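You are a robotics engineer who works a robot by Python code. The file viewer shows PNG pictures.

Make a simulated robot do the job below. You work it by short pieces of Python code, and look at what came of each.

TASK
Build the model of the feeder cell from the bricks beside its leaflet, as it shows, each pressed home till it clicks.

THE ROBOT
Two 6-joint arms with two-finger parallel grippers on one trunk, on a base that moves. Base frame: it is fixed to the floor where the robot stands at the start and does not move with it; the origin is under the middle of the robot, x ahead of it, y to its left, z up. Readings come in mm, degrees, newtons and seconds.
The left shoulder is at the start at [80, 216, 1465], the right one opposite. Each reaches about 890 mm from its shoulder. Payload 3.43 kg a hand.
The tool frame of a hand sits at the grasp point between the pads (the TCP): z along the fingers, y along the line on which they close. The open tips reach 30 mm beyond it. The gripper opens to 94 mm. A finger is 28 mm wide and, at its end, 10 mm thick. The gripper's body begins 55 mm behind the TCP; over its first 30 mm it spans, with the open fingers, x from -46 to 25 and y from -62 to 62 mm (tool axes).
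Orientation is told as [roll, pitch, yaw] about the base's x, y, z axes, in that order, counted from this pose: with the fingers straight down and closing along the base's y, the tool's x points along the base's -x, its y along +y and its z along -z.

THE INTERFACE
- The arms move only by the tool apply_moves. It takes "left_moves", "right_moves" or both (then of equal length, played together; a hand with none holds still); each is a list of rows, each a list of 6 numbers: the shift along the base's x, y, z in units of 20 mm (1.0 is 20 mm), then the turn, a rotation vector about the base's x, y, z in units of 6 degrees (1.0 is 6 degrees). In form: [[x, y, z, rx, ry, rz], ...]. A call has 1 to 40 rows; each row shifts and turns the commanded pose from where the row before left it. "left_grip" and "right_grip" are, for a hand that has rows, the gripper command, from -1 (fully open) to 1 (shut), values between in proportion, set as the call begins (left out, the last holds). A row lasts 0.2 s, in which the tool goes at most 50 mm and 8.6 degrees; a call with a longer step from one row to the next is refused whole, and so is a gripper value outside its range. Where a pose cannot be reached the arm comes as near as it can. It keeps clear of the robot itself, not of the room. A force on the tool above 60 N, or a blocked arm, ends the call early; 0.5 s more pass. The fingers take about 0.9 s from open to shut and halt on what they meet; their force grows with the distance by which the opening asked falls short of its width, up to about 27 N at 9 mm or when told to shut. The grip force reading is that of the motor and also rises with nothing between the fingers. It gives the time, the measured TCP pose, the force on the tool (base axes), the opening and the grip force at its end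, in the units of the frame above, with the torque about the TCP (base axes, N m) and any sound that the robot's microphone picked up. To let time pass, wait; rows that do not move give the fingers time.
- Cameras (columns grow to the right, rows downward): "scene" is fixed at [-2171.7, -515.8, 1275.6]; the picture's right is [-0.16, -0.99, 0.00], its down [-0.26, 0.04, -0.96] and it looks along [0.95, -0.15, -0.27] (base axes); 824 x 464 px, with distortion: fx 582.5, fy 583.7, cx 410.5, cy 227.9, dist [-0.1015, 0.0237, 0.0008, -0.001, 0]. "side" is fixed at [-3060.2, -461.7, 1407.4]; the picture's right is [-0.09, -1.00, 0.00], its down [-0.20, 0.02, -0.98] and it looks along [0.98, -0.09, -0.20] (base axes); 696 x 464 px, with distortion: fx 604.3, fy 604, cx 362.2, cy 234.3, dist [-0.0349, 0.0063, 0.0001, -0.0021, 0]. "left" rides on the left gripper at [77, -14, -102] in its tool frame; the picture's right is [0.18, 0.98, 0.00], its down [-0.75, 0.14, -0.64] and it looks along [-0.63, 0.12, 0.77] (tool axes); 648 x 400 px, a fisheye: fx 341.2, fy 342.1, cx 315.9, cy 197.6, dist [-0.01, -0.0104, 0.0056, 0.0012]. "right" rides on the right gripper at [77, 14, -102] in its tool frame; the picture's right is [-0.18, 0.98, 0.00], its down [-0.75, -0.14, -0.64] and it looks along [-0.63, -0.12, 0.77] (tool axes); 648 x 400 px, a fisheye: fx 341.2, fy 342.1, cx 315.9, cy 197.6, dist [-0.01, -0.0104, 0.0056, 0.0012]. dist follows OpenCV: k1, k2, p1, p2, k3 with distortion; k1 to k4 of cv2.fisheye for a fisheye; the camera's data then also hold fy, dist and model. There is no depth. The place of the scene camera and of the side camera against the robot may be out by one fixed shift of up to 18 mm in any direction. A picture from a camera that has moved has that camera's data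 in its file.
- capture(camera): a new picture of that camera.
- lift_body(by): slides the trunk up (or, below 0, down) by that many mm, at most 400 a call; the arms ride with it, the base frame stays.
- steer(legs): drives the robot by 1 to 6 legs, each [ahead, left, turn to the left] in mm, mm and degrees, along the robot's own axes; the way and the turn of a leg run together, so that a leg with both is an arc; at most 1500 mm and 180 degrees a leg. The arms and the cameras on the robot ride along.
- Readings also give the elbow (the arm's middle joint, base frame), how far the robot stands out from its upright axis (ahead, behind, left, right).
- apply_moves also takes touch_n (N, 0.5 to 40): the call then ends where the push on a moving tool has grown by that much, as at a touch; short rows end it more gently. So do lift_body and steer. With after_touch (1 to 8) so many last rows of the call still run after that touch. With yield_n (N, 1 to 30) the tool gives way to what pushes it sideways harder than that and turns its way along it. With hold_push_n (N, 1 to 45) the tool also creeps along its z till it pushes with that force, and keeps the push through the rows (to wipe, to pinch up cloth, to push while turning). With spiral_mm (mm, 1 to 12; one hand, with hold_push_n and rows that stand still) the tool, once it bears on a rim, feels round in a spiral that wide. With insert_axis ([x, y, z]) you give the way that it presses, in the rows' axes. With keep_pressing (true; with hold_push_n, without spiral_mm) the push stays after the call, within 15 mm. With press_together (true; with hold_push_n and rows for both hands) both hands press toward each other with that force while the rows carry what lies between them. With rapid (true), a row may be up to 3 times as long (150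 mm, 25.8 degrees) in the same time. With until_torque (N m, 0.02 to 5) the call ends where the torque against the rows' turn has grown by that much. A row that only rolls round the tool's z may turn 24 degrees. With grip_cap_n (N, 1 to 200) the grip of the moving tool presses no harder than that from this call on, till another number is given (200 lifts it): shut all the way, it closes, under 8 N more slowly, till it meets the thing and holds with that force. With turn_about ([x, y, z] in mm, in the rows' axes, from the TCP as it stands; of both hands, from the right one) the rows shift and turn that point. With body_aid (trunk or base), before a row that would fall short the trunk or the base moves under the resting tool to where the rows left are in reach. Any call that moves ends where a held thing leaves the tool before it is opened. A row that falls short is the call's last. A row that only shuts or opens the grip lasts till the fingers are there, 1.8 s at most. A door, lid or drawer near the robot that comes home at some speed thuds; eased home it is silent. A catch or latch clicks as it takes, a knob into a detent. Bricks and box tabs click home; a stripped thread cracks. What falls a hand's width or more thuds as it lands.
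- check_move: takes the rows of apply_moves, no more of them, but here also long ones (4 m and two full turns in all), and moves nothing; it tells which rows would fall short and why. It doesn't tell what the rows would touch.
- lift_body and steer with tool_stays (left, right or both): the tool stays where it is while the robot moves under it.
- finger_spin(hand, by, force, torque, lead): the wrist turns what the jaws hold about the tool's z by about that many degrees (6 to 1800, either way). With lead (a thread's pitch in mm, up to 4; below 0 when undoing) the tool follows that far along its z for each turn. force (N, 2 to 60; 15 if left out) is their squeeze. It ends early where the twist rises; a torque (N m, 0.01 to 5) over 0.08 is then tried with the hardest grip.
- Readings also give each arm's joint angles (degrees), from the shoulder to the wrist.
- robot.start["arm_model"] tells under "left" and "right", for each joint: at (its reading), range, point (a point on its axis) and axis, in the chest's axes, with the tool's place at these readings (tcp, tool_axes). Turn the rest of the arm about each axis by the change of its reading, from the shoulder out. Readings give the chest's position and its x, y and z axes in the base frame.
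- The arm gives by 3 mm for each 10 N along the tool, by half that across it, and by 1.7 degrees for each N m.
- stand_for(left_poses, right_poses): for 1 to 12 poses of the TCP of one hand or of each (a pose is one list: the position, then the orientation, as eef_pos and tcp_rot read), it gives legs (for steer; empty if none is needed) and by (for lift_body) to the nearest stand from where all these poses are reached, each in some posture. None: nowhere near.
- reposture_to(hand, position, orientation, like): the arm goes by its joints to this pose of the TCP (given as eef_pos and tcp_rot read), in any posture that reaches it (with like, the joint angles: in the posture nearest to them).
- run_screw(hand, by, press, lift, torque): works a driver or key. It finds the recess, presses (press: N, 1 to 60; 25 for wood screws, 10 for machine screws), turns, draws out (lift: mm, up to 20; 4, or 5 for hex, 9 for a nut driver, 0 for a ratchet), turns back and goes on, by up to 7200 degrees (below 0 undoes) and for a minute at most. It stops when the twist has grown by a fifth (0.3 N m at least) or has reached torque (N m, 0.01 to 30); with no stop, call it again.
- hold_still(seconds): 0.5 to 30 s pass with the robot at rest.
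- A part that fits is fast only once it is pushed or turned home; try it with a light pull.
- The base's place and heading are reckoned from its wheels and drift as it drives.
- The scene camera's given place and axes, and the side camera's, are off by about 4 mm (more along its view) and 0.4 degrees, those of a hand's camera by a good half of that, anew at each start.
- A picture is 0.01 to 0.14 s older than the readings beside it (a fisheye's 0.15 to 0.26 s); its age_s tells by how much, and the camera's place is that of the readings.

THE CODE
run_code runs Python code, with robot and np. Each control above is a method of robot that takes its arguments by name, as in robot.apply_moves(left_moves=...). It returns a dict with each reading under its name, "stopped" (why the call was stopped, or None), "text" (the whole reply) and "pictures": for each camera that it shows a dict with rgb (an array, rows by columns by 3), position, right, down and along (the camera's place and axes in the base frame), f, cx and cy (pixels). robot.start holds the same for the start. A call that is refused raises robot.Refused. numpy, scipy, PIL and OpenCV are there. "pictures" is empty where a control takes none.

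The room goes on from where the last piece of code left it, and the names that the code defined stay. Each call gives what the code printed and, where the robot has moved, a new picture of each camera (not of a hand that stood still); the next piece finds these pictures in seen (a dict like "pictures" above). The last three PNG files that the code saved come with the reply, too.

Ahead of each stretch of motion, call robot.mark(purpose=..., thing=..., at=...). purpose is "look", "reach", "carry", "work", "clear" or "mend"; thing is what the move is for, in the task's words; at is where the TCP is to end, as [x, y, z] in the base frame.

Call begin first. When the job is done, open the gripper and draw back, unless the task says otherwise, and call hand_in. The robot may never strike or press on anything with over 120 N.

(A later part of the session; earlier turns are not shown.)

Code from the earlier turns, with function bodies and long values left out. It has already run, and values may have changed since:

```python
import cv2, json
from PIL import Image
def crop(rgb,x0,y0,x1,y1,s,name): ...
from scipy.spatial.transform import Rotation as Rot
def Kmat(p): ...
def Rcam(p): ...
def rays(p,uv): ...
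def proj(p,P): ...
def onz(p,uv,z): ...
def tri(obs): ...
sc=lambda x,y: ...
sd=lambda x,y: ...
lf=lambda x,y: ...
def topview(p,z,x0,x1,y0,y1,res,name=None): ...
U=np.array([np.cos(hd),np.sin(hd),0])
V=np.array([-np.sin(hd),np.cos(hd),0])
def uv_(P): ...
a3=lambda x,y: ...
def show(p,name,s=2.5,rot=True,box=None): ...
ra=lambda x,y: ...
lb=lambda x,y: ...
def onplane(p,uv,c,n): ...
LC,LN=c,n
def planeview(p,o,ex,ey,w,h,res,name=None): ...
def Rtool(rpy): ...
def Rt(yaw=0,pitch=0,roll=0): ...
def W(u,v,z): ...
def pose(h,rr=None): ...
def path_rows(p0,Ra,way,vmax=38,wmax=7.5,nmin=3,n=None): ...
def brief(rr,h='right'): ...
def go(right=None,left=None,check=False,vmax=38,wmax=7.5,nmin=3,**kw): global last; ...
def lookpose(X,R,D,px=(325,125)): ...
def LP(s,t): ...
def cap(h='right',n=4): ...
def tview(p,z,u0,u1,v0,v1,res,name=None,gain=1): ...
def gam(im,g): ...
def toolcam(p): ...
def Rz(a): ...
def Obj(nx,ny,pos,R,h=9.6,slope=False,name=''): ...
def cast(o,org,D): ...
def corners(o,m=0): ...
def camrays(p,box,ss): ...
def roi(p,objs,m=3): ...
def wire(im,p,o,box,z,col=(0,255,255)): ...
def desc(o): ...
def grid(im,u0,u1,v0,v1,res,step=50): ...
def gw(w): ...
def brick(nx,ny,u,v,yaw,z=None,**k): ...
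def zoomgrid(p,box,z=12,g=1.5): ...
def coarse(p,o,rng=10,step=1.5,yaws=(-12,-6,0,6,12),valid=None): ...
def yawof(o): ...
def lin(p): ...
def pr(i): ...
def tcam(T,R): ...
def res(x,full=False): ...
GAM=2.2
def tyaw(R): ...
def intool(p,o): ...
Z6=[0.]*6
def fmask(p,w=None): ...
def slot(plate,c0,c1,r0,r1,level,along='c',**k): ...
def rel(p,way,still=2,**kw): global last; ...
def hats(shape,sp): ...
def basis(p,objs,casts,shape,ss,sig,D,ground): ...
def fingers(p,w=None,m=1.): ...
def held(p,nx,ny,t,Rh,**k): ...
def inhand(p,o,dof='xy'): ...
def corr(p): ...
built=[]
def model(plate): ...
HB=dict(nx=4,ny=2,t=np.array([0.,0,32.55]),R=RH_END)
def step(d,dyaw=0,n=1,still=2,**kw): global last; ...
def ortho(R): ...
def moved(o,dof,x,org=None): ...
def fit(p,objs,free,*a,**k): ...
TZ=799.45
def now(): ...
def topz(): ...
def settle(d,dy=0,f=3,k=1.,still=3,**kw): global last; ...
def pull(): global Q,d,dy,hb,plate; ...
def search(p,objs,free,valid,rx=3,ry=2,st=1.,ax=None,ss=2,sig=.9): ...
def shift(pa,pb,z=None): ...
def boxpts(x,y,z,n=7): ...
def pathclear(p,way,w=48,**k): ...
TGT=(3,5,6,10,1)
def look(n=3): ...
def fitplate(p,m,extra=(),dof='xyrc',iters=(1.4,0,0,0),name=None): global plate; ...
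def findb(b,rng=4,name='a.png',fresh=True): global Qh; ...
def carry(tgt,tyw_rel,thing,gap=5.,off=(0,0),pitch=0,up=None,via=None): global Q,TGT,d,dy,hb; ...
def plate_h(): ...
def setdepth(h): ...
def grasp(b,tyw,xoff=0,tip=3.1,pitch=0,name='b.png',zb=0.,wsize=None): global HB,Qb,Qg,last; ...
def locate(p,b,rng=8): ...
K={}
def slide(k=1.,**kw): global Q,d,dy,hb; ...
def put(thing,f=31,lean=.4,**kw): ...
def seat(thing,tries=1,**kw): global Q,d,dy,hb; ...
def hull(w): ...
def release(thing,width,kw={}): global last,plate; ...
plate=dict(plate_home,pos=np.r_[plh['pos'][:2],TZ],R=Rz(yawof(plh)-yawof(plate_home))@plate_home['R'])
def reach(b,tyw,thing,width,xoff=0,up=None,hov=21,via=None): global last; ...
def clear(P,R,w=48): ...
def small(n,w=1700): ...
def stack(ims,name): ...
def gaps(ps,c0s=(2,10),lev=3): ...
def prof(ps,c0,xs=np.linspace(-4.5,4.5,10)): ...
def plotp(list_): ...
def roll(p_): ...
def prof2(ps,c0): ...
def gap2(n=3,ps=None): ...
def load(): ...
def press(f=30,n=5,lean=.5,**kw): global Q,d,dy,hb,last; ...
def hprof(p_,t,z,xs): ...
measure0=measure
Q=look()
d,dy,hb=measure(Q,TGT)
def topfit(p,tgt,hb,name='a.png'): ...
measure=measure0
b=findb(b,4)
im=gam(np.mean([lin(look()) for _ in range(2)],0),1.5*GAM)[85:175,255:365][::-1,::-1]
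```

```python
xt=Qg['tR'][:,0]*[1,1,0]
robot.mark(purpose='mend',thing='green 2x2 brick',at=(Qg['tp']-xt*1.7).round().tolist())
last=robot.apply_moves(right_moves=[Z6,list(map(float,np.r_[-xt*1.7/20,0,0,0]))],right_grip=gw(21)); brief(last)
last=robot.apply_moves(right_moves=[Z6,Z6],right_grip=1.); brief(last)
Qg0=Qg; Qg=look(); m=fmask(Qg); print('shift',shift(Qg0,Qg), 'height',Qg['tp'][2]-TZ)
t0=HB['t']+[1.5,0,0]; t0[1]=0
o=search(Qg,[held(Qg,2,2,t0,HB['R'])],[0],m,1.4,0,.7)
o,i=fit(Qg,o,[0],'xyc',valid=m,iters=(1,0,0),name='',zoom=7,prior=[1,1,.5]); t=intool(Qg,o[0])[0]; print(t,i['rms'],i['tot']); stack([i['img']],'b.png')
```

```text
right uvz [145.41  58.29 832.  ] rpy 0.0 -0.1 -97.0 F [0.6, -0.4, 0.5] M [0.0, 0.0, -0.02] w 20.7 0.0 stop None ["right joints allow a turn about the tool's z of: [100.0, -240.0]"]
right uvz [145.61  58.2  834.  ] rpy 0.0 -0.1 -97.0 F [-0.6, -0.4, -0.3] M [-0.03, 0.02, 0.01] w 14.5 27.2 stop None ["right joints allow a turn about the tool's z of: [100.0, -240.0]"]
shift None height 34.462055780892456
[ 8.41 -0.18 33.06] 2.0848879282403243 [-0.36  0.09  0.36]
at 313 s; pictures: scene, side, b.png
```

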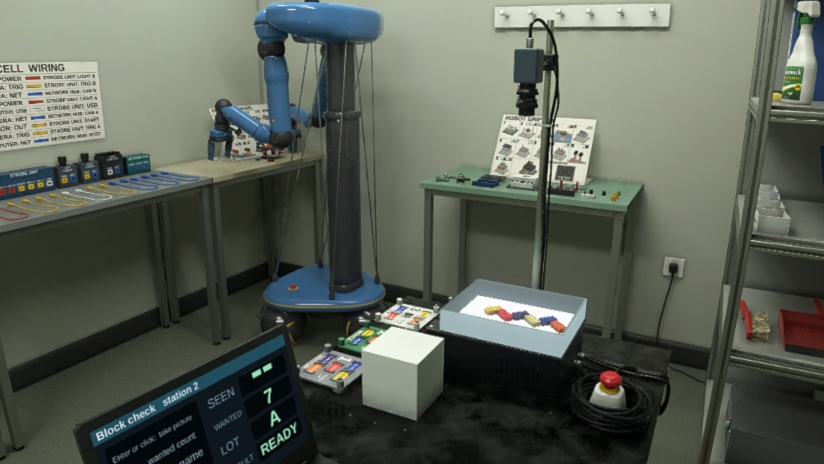

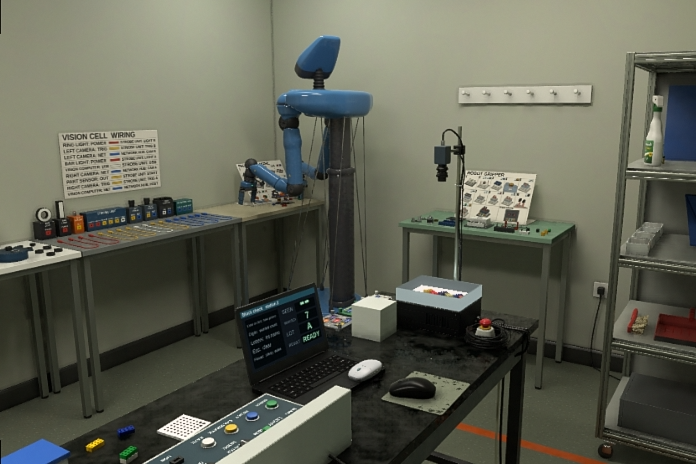

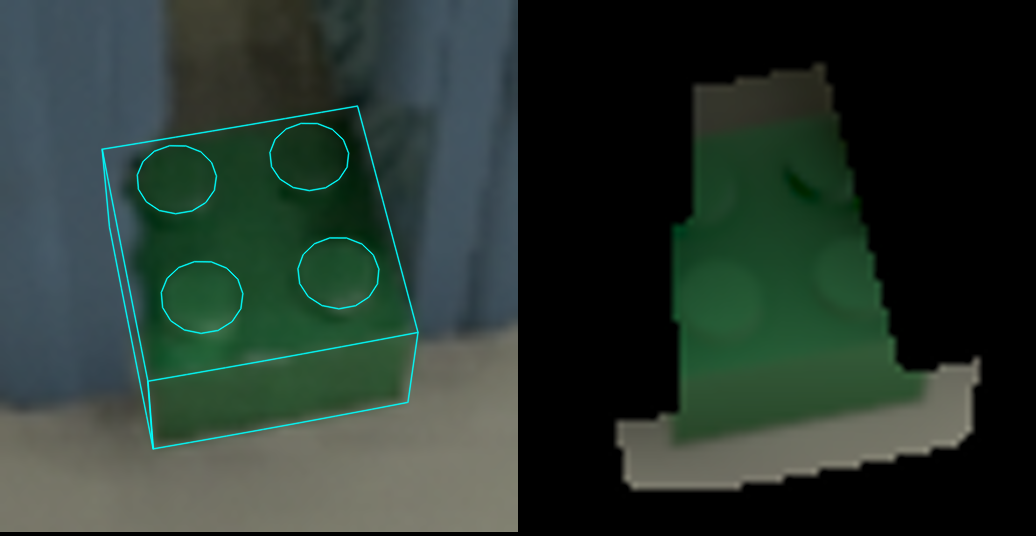

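```python
from scipy.optimize import least_squares
g0=cv2.cvtColor(Qg0['rgb'],cv2.COLOR_RGB2GRAY); g1=cv2.cvtColor(Qg['rgb'],cv2.COLOR_RGB2GRAY)
mk=np.zeros_like(g0); mk[5:220,452:635]=1; mk[220:260,590:640]=1
f0=cv2.goodFeaturesToTrack(g0,150,.02,5,mask=mk); f1,st,_=cv2.calcOpticalFlowPyrLK(g0,g1,f0,None,winSize=(13,13))
f0=f0[st==1]; f1=f1[st==1]; D0=rays(Qg0,f0); c0=Qg0['position']; L0=LC-LN*5
X=c0+D0*(((L0-c0)@LN)/(D0@LN))[:,None]
def rs(x):
    q=dict(Qg0,position=c0+x[:3]); return (proj(q,X)-f1).ravel()
r_=least_squares(rs,np.zeros(3),loss='soft_l1',f_scale=.3); print(len(f0),Qg0['tR'].T@r_.x,np.std(r_.fun))
def rs6(x):
    dR=Rot.from_rotvec(np.radians(x[3:])).as_matrix(); Xr=(X-Qg0['tp']-x[:3])@dR+Qg0['tp']; return np.r_[(proj(Qg0,Xr)-f1).ravel(),x[3:]*2]
r_=least_squares(rs6,np.zeros(6),loss='soft_l1',f_scale=.3); print(Qg0['tR'].T@r_.x[:3],r_.x[3:],np.std(r_.fun))
```

```text
29 [-2.09 -0.09 -0.98] 9.5163867028213
[-1.97 -0.13 -1.01] [-0.02  0.12 -0.09] 9.25095500346599
at 313 s; pictures: none, as the robot has not moved
```

```python
HB['t']=t.copy(); setdepth(33.55); print(HB['t']); BIAS=-U*.25+V*.1
carry((7,9,1,3,6),-90,'green 2x2 brick',gap=4.5,off=(0,-3.5),up=895,out=V*8+np.array([0,0,-40]),via=[(W(153,150,903),Rt(-94))])
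topfit(Q,TGT,hb,name='b.png')
```

```text
[ 8.16 -0.05 33.55]
right uvz [156.58 223.39 897.7 ] rpy 0.3 0.1 -92.5 F [0.2, 0.4, -1.0] M [-0.01, 0.02, 0.02] w 14.5 26.9 stop None ["right joints allow a turn about the tool's z of: [80.0, -260.0]"]
plate uvz [132.74 245.22 799.73] yaw -2.32 tilt [0. 0.] last [ 0.01 -0.02  0.   -0.01] rms 3.8 tries 1
held [ 8.24 -0.36 33.55] was [ 8.16 -0.05 33.55] dyaw 0.07 rms 2.9
to go u -0.64 v 4.89 z -3.32 yaw 0.31
6dof uvz [132.66 245.3  799.53] yaw -2.40 tilt [ 0.05 -0.42] to go u -0.68 v 4.50 z -3.62
top only: to go u -0.63 v 4.37 z -3.62 rms 4.1
at 315 s; pictures: scene, right, side, a.png, b.png
```

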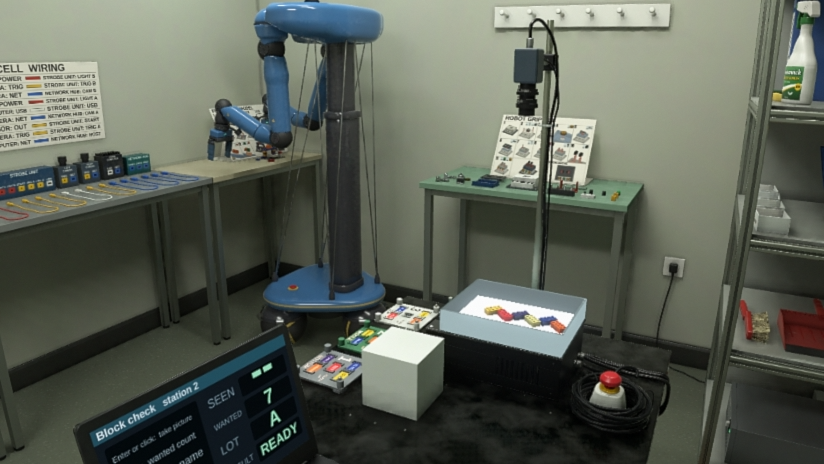

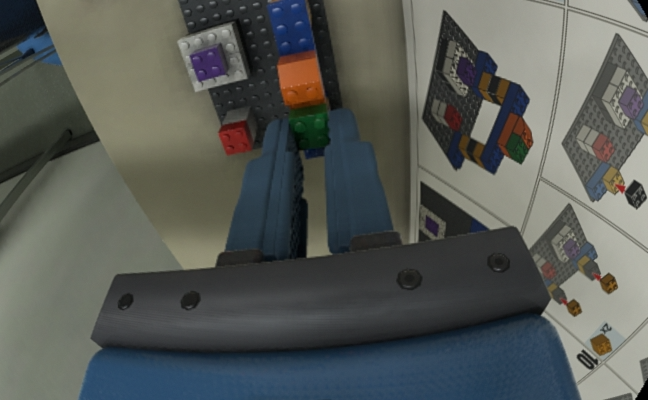

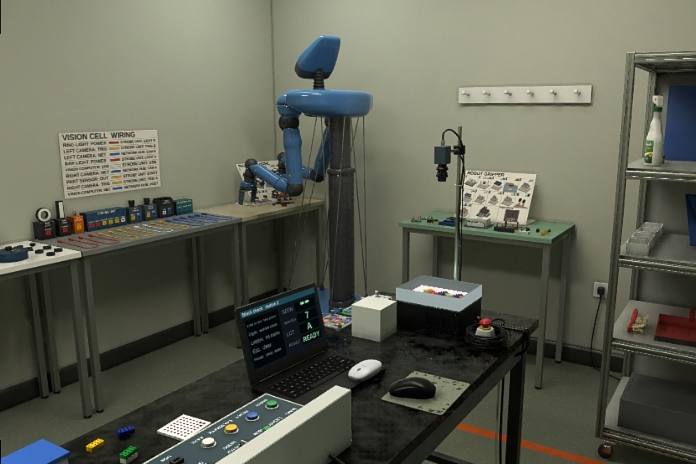

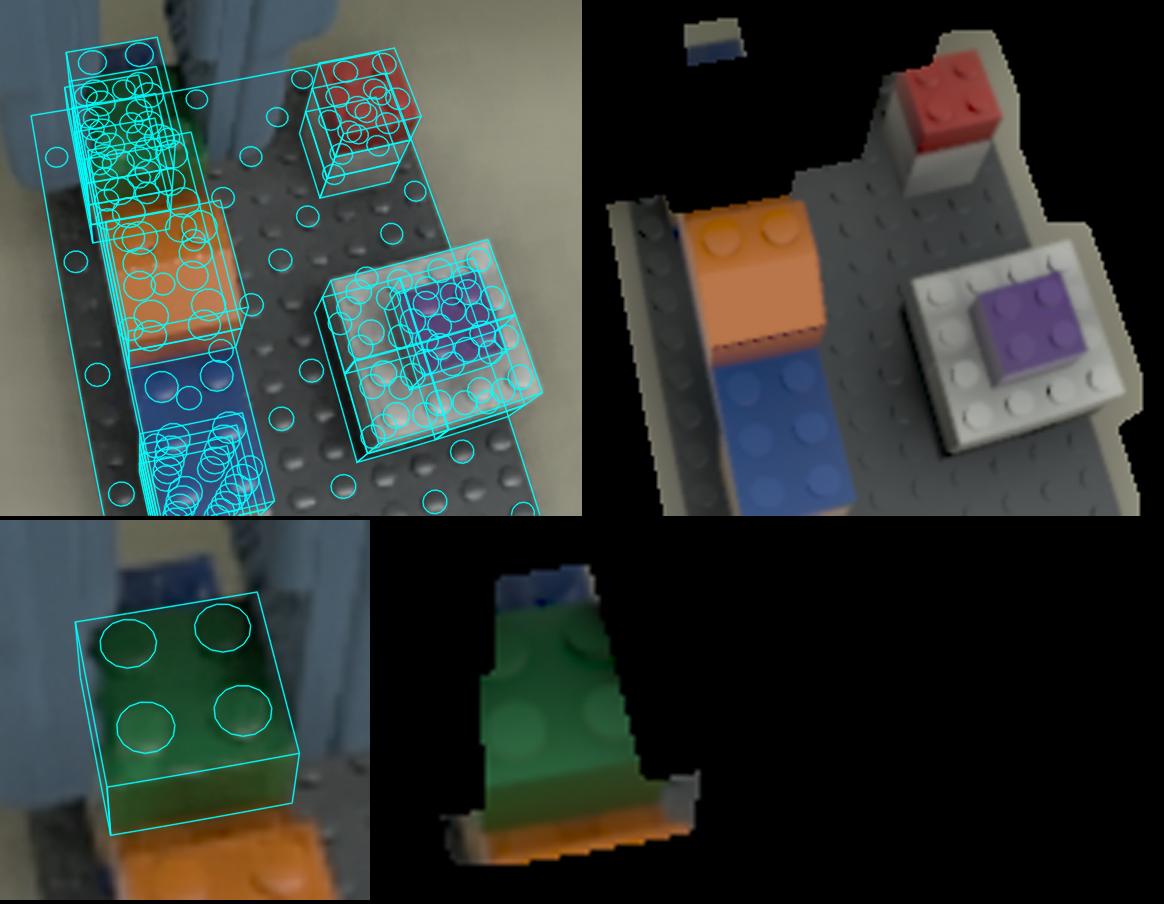

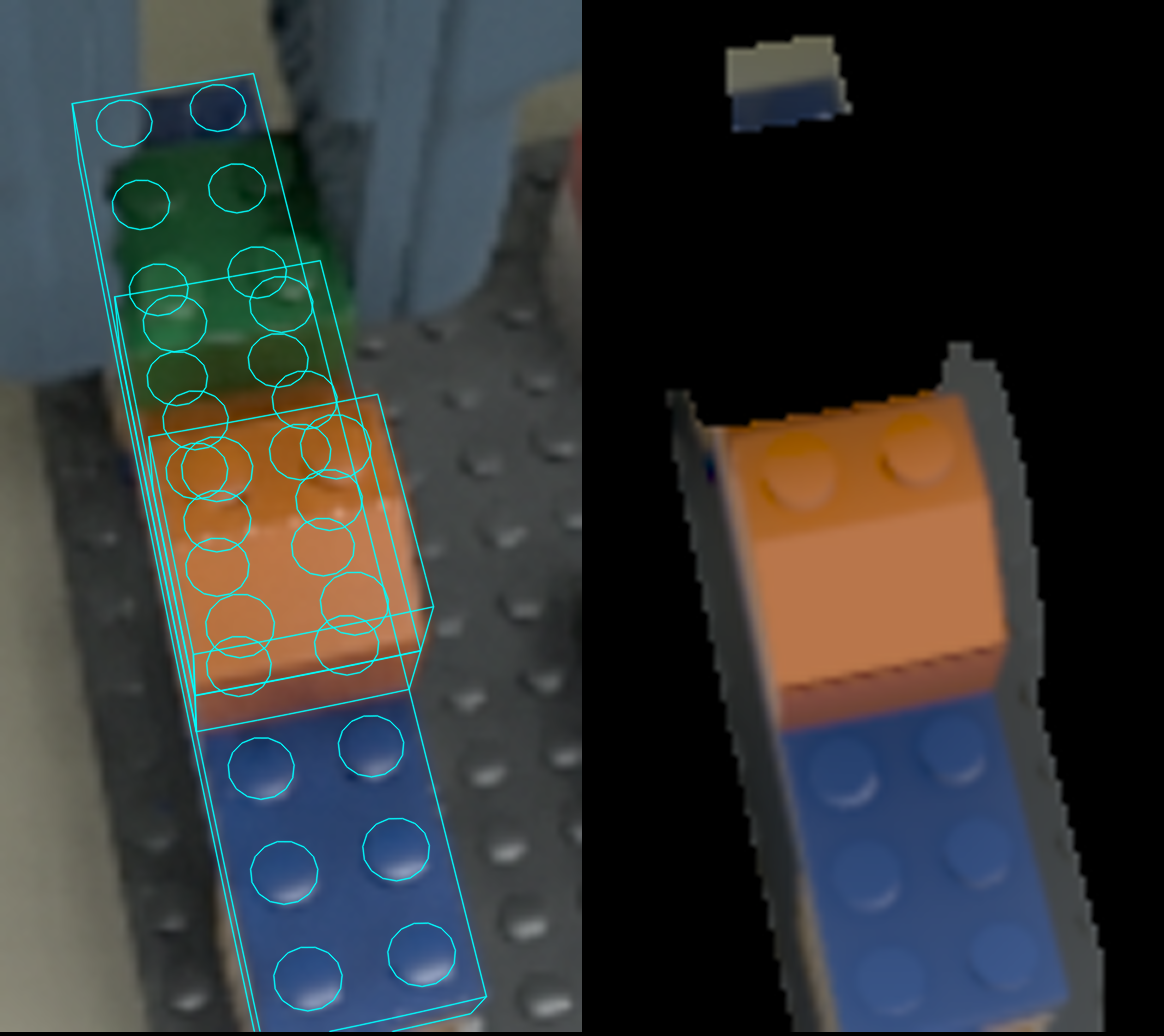

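```python
d=-U*.65+V*4.9+np.array([0,0,-3.5])
ok=seat('green 2x2 brick'); print(ok); e,e2=topfit(Q,TGT,hb,name='b.png')
```

```text
right uvz [156.18 230.29 897.4 ] rpy 0.3 0.0 -92.5 F [0.4, -0.1, 0.3] M [-0.02, -0.02, -0.02] w 14.5 26.9 stop None ["right joints allow a turn about the tool's z of: [80.0, -260.0]"]
right uvz [156.1  229.09 895.9 ] rpy 0.3 0.1 -92.5 F [0.7, -0.9, 2.3] M [-0.01, 0.04, -0.03] w 14.5 27.2 stop None ["right joints allow a turn about the tool's z of: [80.0, -260.0]"]
plate uvz [132.96 245.78 800.49] yaw -2.09 tilt [0. 0.] last [-0.01 -0.    0.04  0.  ] rms 3.6 tries 1
held [ 8.48 -0.36 33.55] was [ 8.16 -0.05 33.55] dyaw 0.04 rms 2.8
to go u -0.68 v -0.22 z -1.35 yaw 0.35
False
6dof uvz [132.89 245.83 800.3 ] yaw -2.10 tilt [ 0.06 -0.2 ] to go u -0.69 v -0.38 z -1.60
top only: to go u -0.64 v -0.45 z -1.60 rms 4.0
at 317 s; pictures: scene, right, side, a.png, b.png
```

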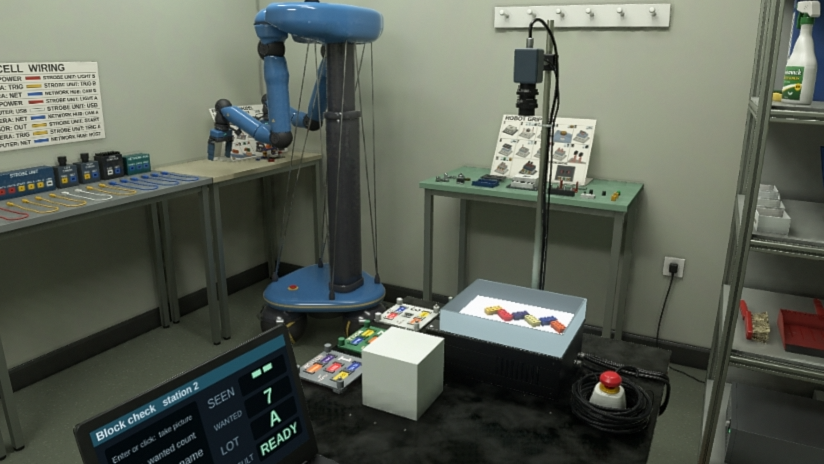

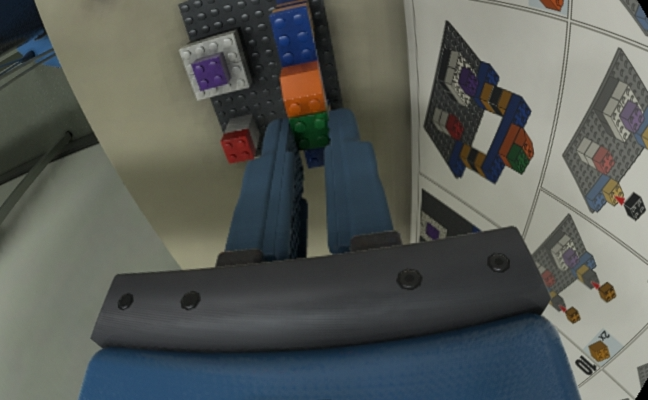

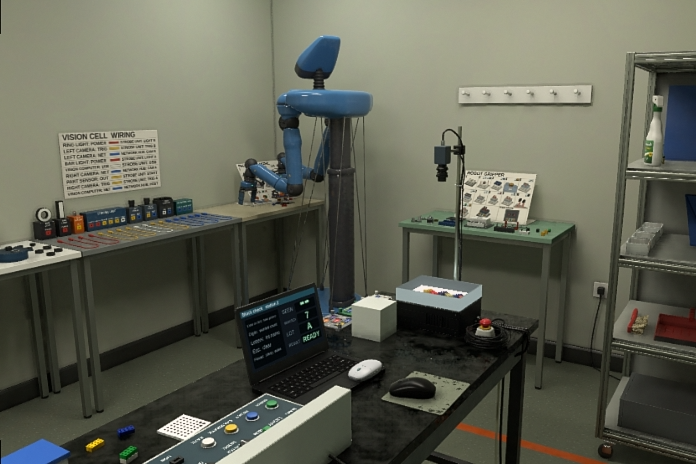

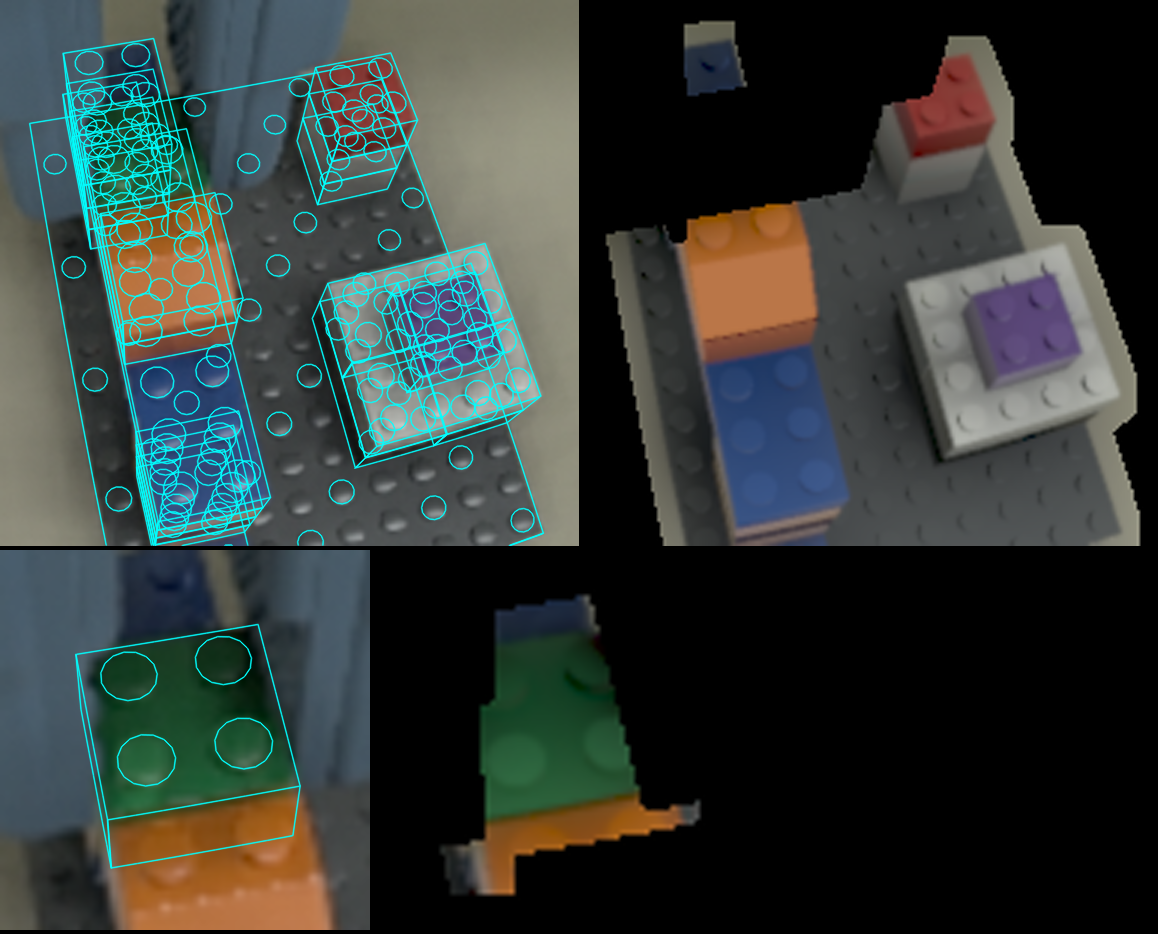

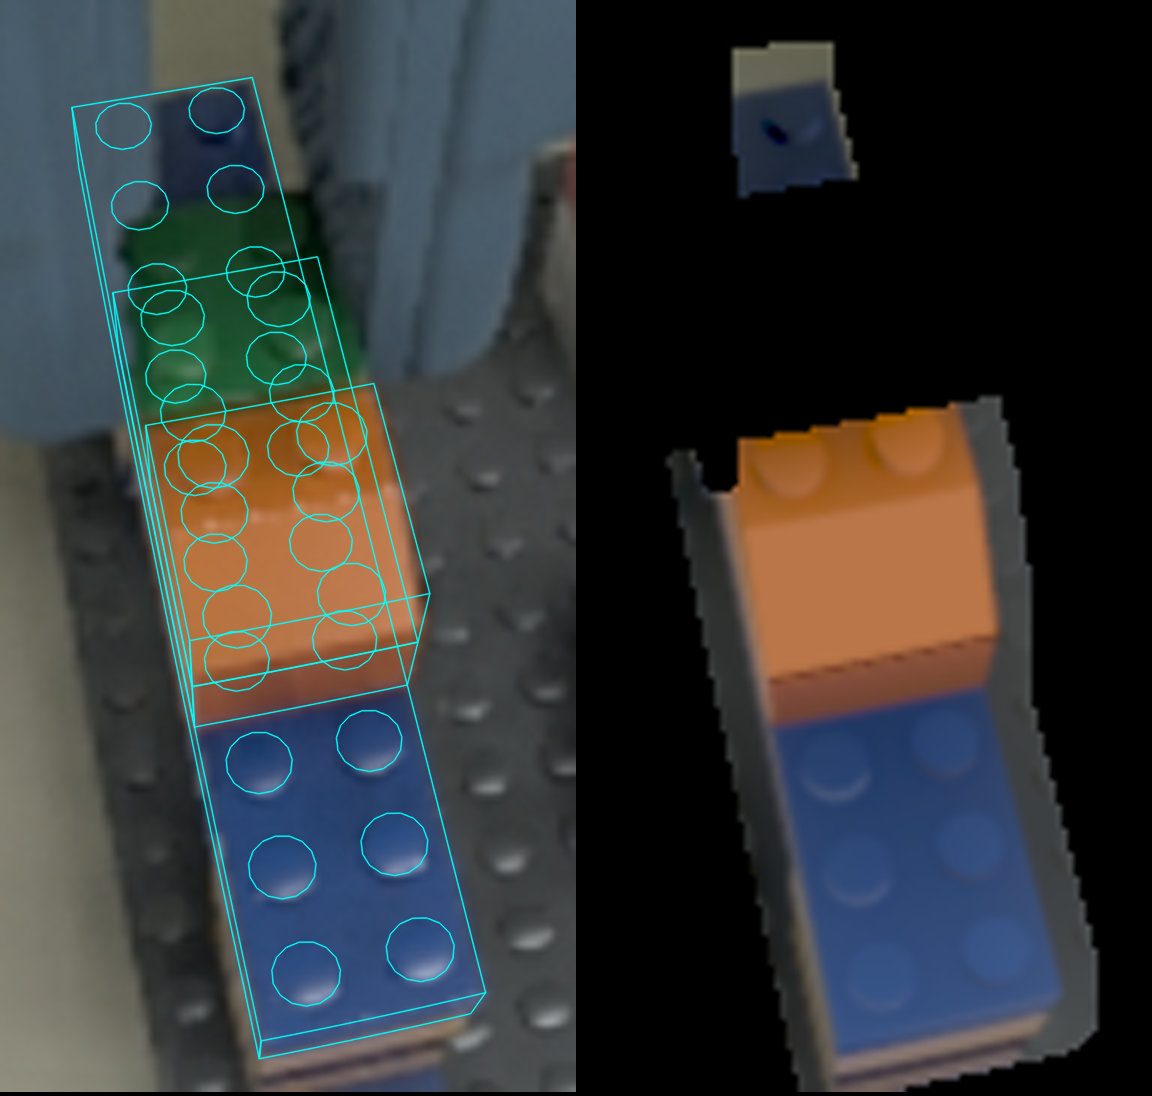

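```python
d=-U*.62+V*0.0+np.array([0,0,d[2]])
ok=slide(k=.9); print(ok); e,e2=topfit(Q,TGT,hb,name='b.png')
```

```text
right uvz [155.52 229.02 895.4 ] rpy 0.4 0.0 -92.5 F [-0.4, 0.1, 2.5] M [0.02, 0.02, 0.02] w 14.5 26.9 stop None ["right joints allow a turn about the tool's z of: [80.0, -260.0]"]
plate uvz [132.54 245.87 799.3 ] yaw -2.18 tilt [0. 0.] last [-0.01  0.    0.04 -0.01] rms 3.5 tries 1
held [ 8.35 -0.39 33.55] was [ 8.16 -0.05 33.55] dyaw -0.09 rms 2.6
to go u -0.21 v 0.01 z -1.17 yaw 0.28
True
6dof uvz [132.54 245.94 799.21] yaw -2.20 tilt [-0.03 -0.22] to go u -0.26 v -0.15 z -1.29
top only: to go u -0.21 v -0.20 z -1.29 rms 3.9
at 318 s; pictures: scene, side, a.png, b.png
```

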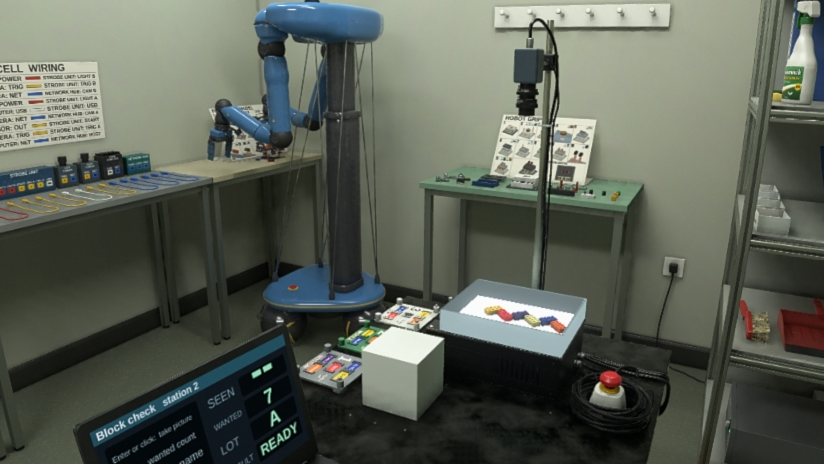

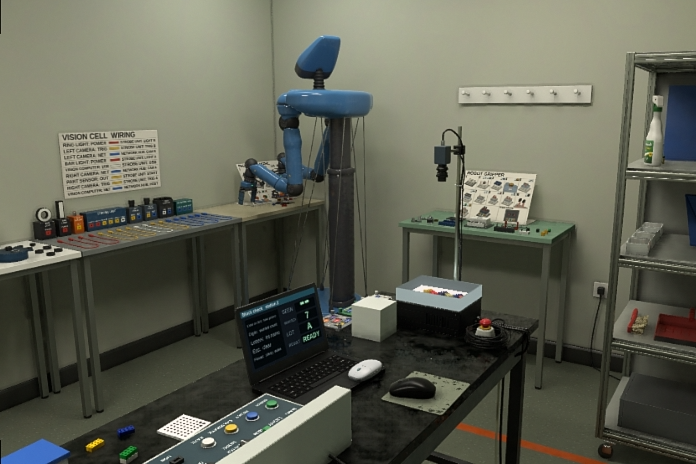

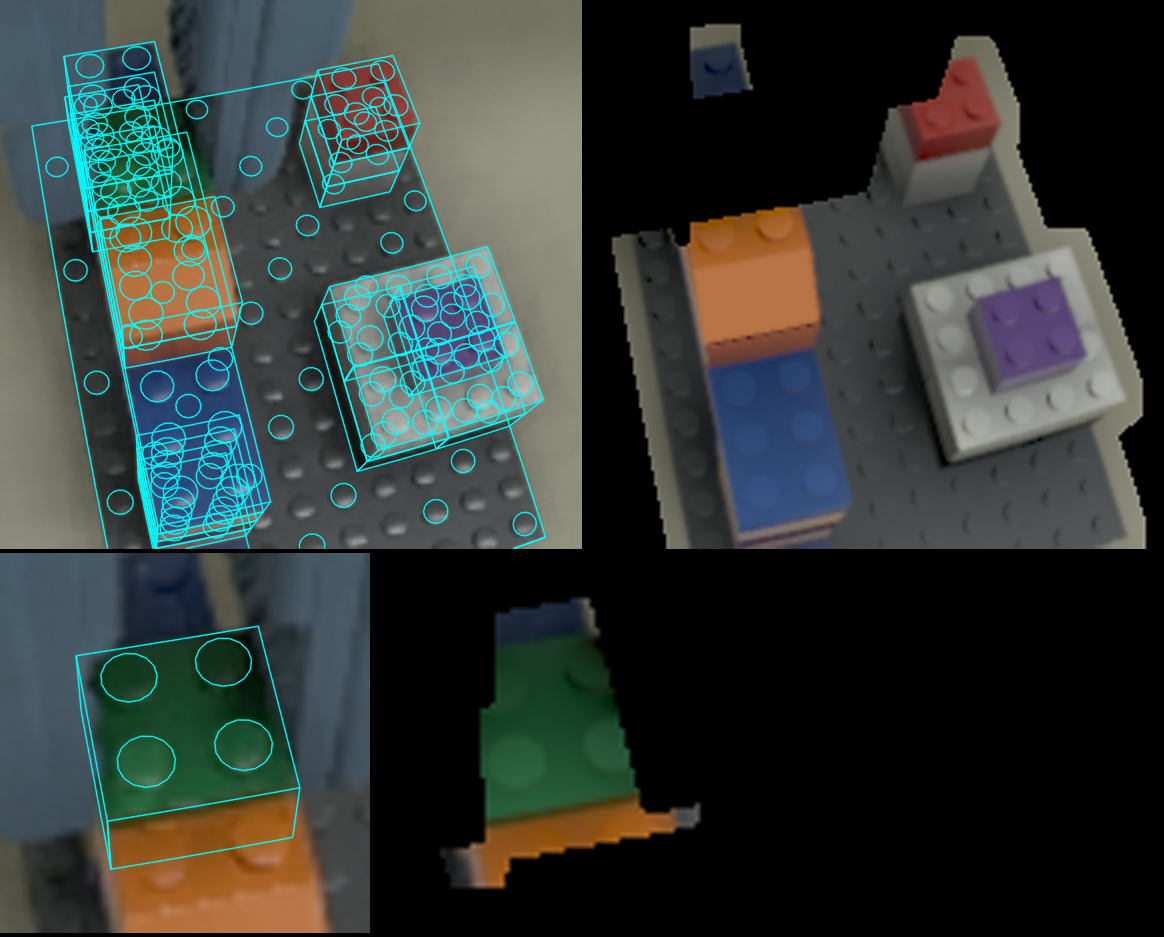

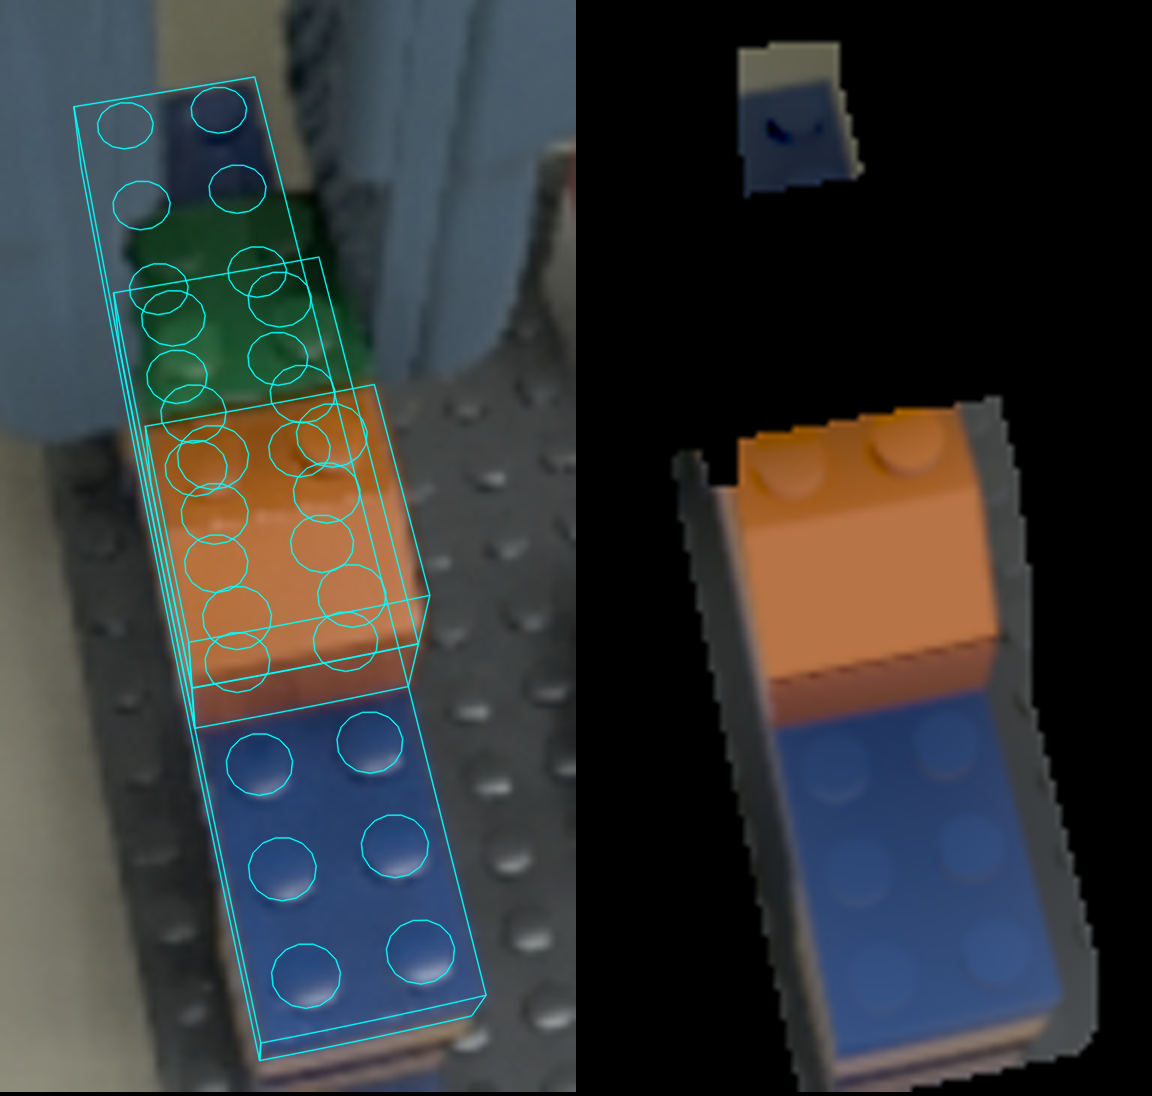

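```python
ok=press(31,6); e,e2=topfit(Q,TGT,hb,name='b.png')
```

```text
right uvz [156.78 227.72 893.2 ] rpy 0.5 -0.1 -91.9 F [-1.2, -1.1, 29.5] M [0.02, 0.18, 0.09] w 14.8 27.1 stop None ["right joints allow a turn about the tool's z of: [80.0, -260.0]", 'heard: click']
right uvz [156.7  227.65 893.4 ] rpy 0.4 -0.2 -92.1 F [0.2, 0.9, -0.3] M [-0.01, -0.03, 0.0] w 15.1 27.0 stop None ["right joints allow a turn about the tool's z of: [80.0, -260.0]"]
plate uvz [132.59 244.47 799.66] yaw -2.17 tilt [0. 0.] last [ 0.01 -0.02  0.05 -0.03] rms 3.5 tries 1
held [ 8.04 -0.45 33.55] was [ 8.16 -0.05 33.55] dyaw -0.37 rms 2.8
to go u -0.24 v 0.46 z 1.18 yaw -0.16
CLICK
6dof uvz [132.49 244.45 799.47] yaw -2.26 tilt [ 0.09 -0.18] to go u -0.26 v 0.21 z 0.93
top only: to go u -0.20 v 0.12 z 0.93 rms 3.9
at 321 s; pictures: scene, side, a.png, b.png
```

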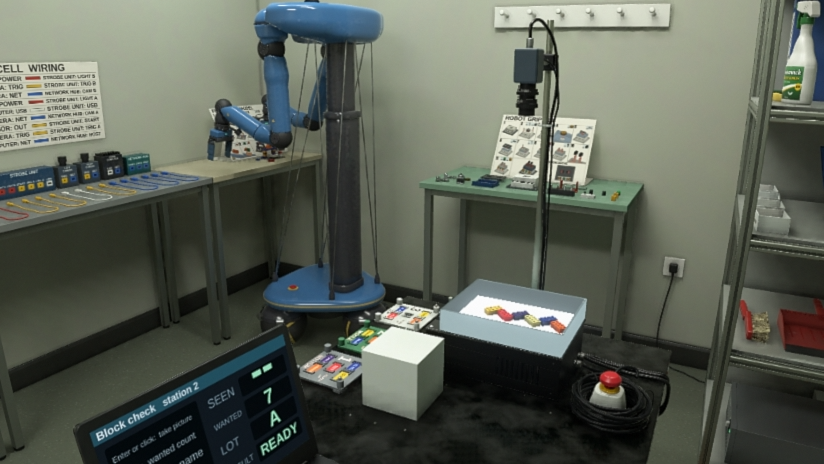

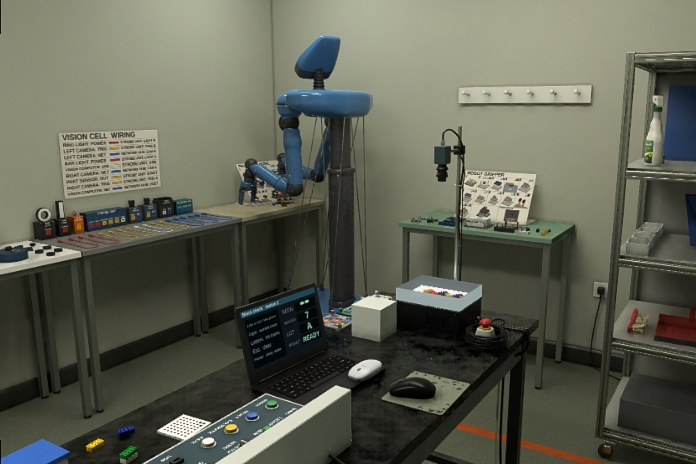

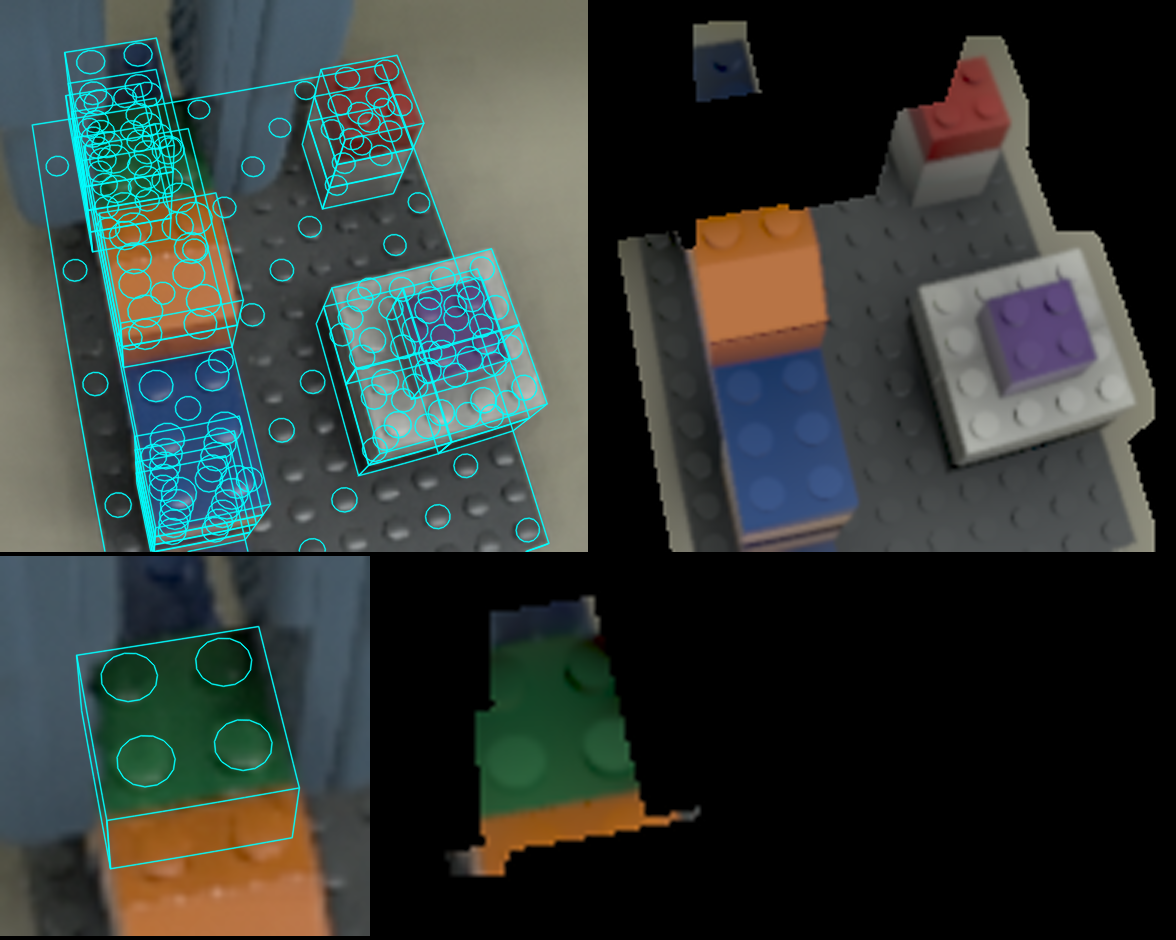

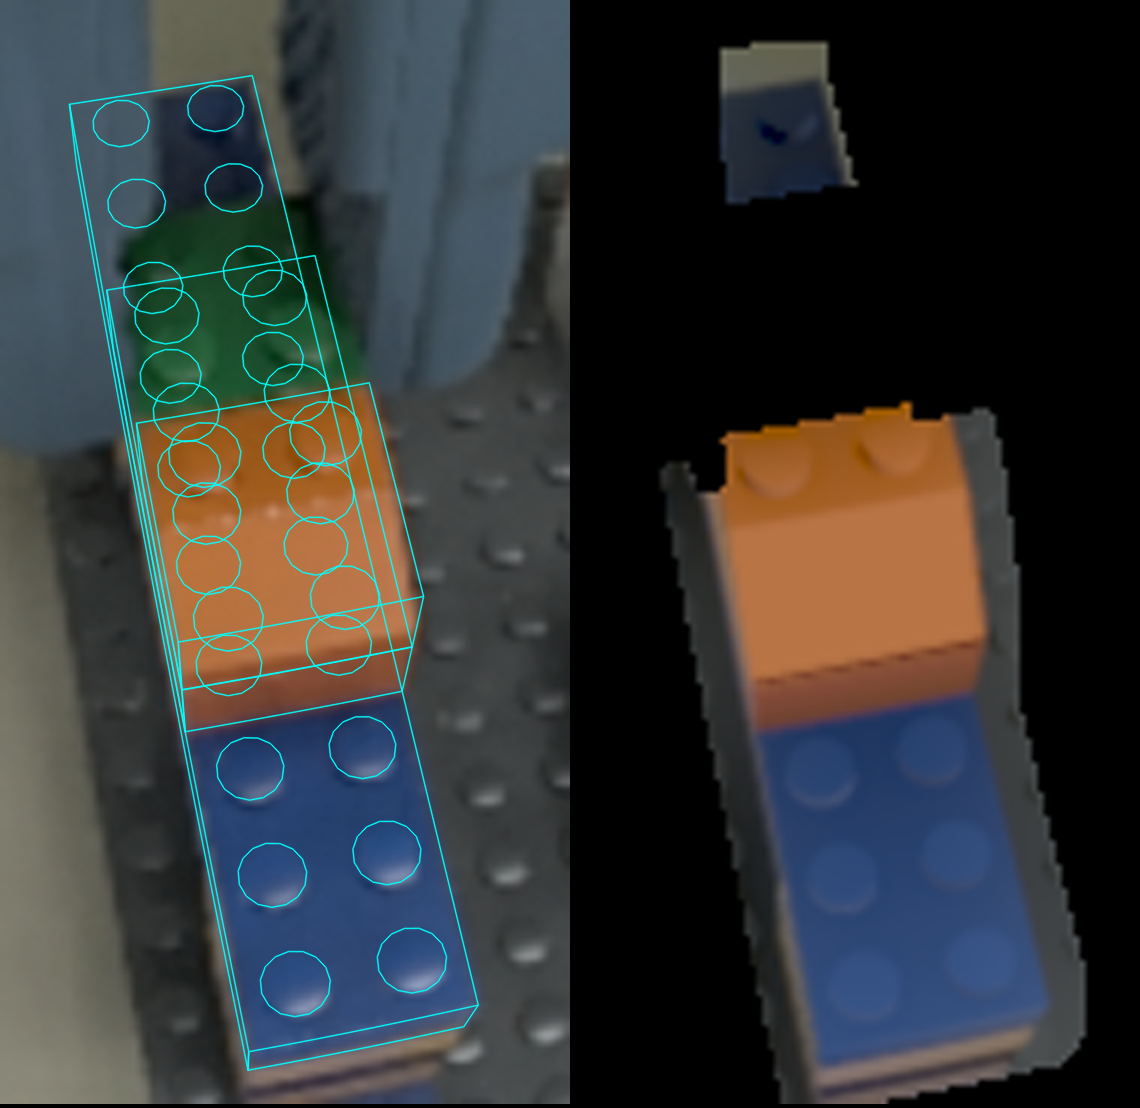

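```python
print(len(built),TGT,last['right_gripper_width'],uv_(pose('right')[0]))
assert len(built)==19 and last['right_gripper_width']<16
robot.mark(purpose='work',thing='green 2x2 brick',at=(Q['tp']+[0,0,2.6]).round().tolist())
d0=d.copy(); step([0,0,2.6]); plate0=dict(plate); plate=dict(plate,pos=plate['pos']+[0,0,2])
Q=look(); d,dy,hb=measure(Q,TGT); e,e2=topfit(Q,TGT,hb,name='b.png'); print(d-d0)
```

```text
19 (7, 9, 1, 3, 6) 15.1 [[156.7  227.65 893.4 ]]
right uvz [155.37 227.89 895.1 ] rpy 0.3 -0.2 -92.1 F [0.3, -0.3, -0.7] M [0.05, -0.01, -0.02] w 15.1 27.1 stop None ["right joints allow a turn about the tool's z of: [80.0, -260.0]"]
plate uvz [131.87 244.58 802.4 ] yaw -2.28 tilt [0. 0.] last [-0.   -0.01  0.02 -0.01] rms 3.5 tries 1
held [ 8.   -0.39 33.55] was [ 8.16 -0.05 33.55] dyaw 0.05 rms 2.7
to go u -0.33 v 0.53 z 1.62 yaw -0.23
6dof uvz [131.6  244.57 801.94] yaw -2.34 tilt [ 0.32 -0.24] to go u -0.26 v 0.25 z 0.98
top only: to go u -0.19 v 0.18 z 0.98 rms 3.8
[-0.12 -0.03  0.44]
at 322 s; pictures: scene, side, a.png, b.png
```

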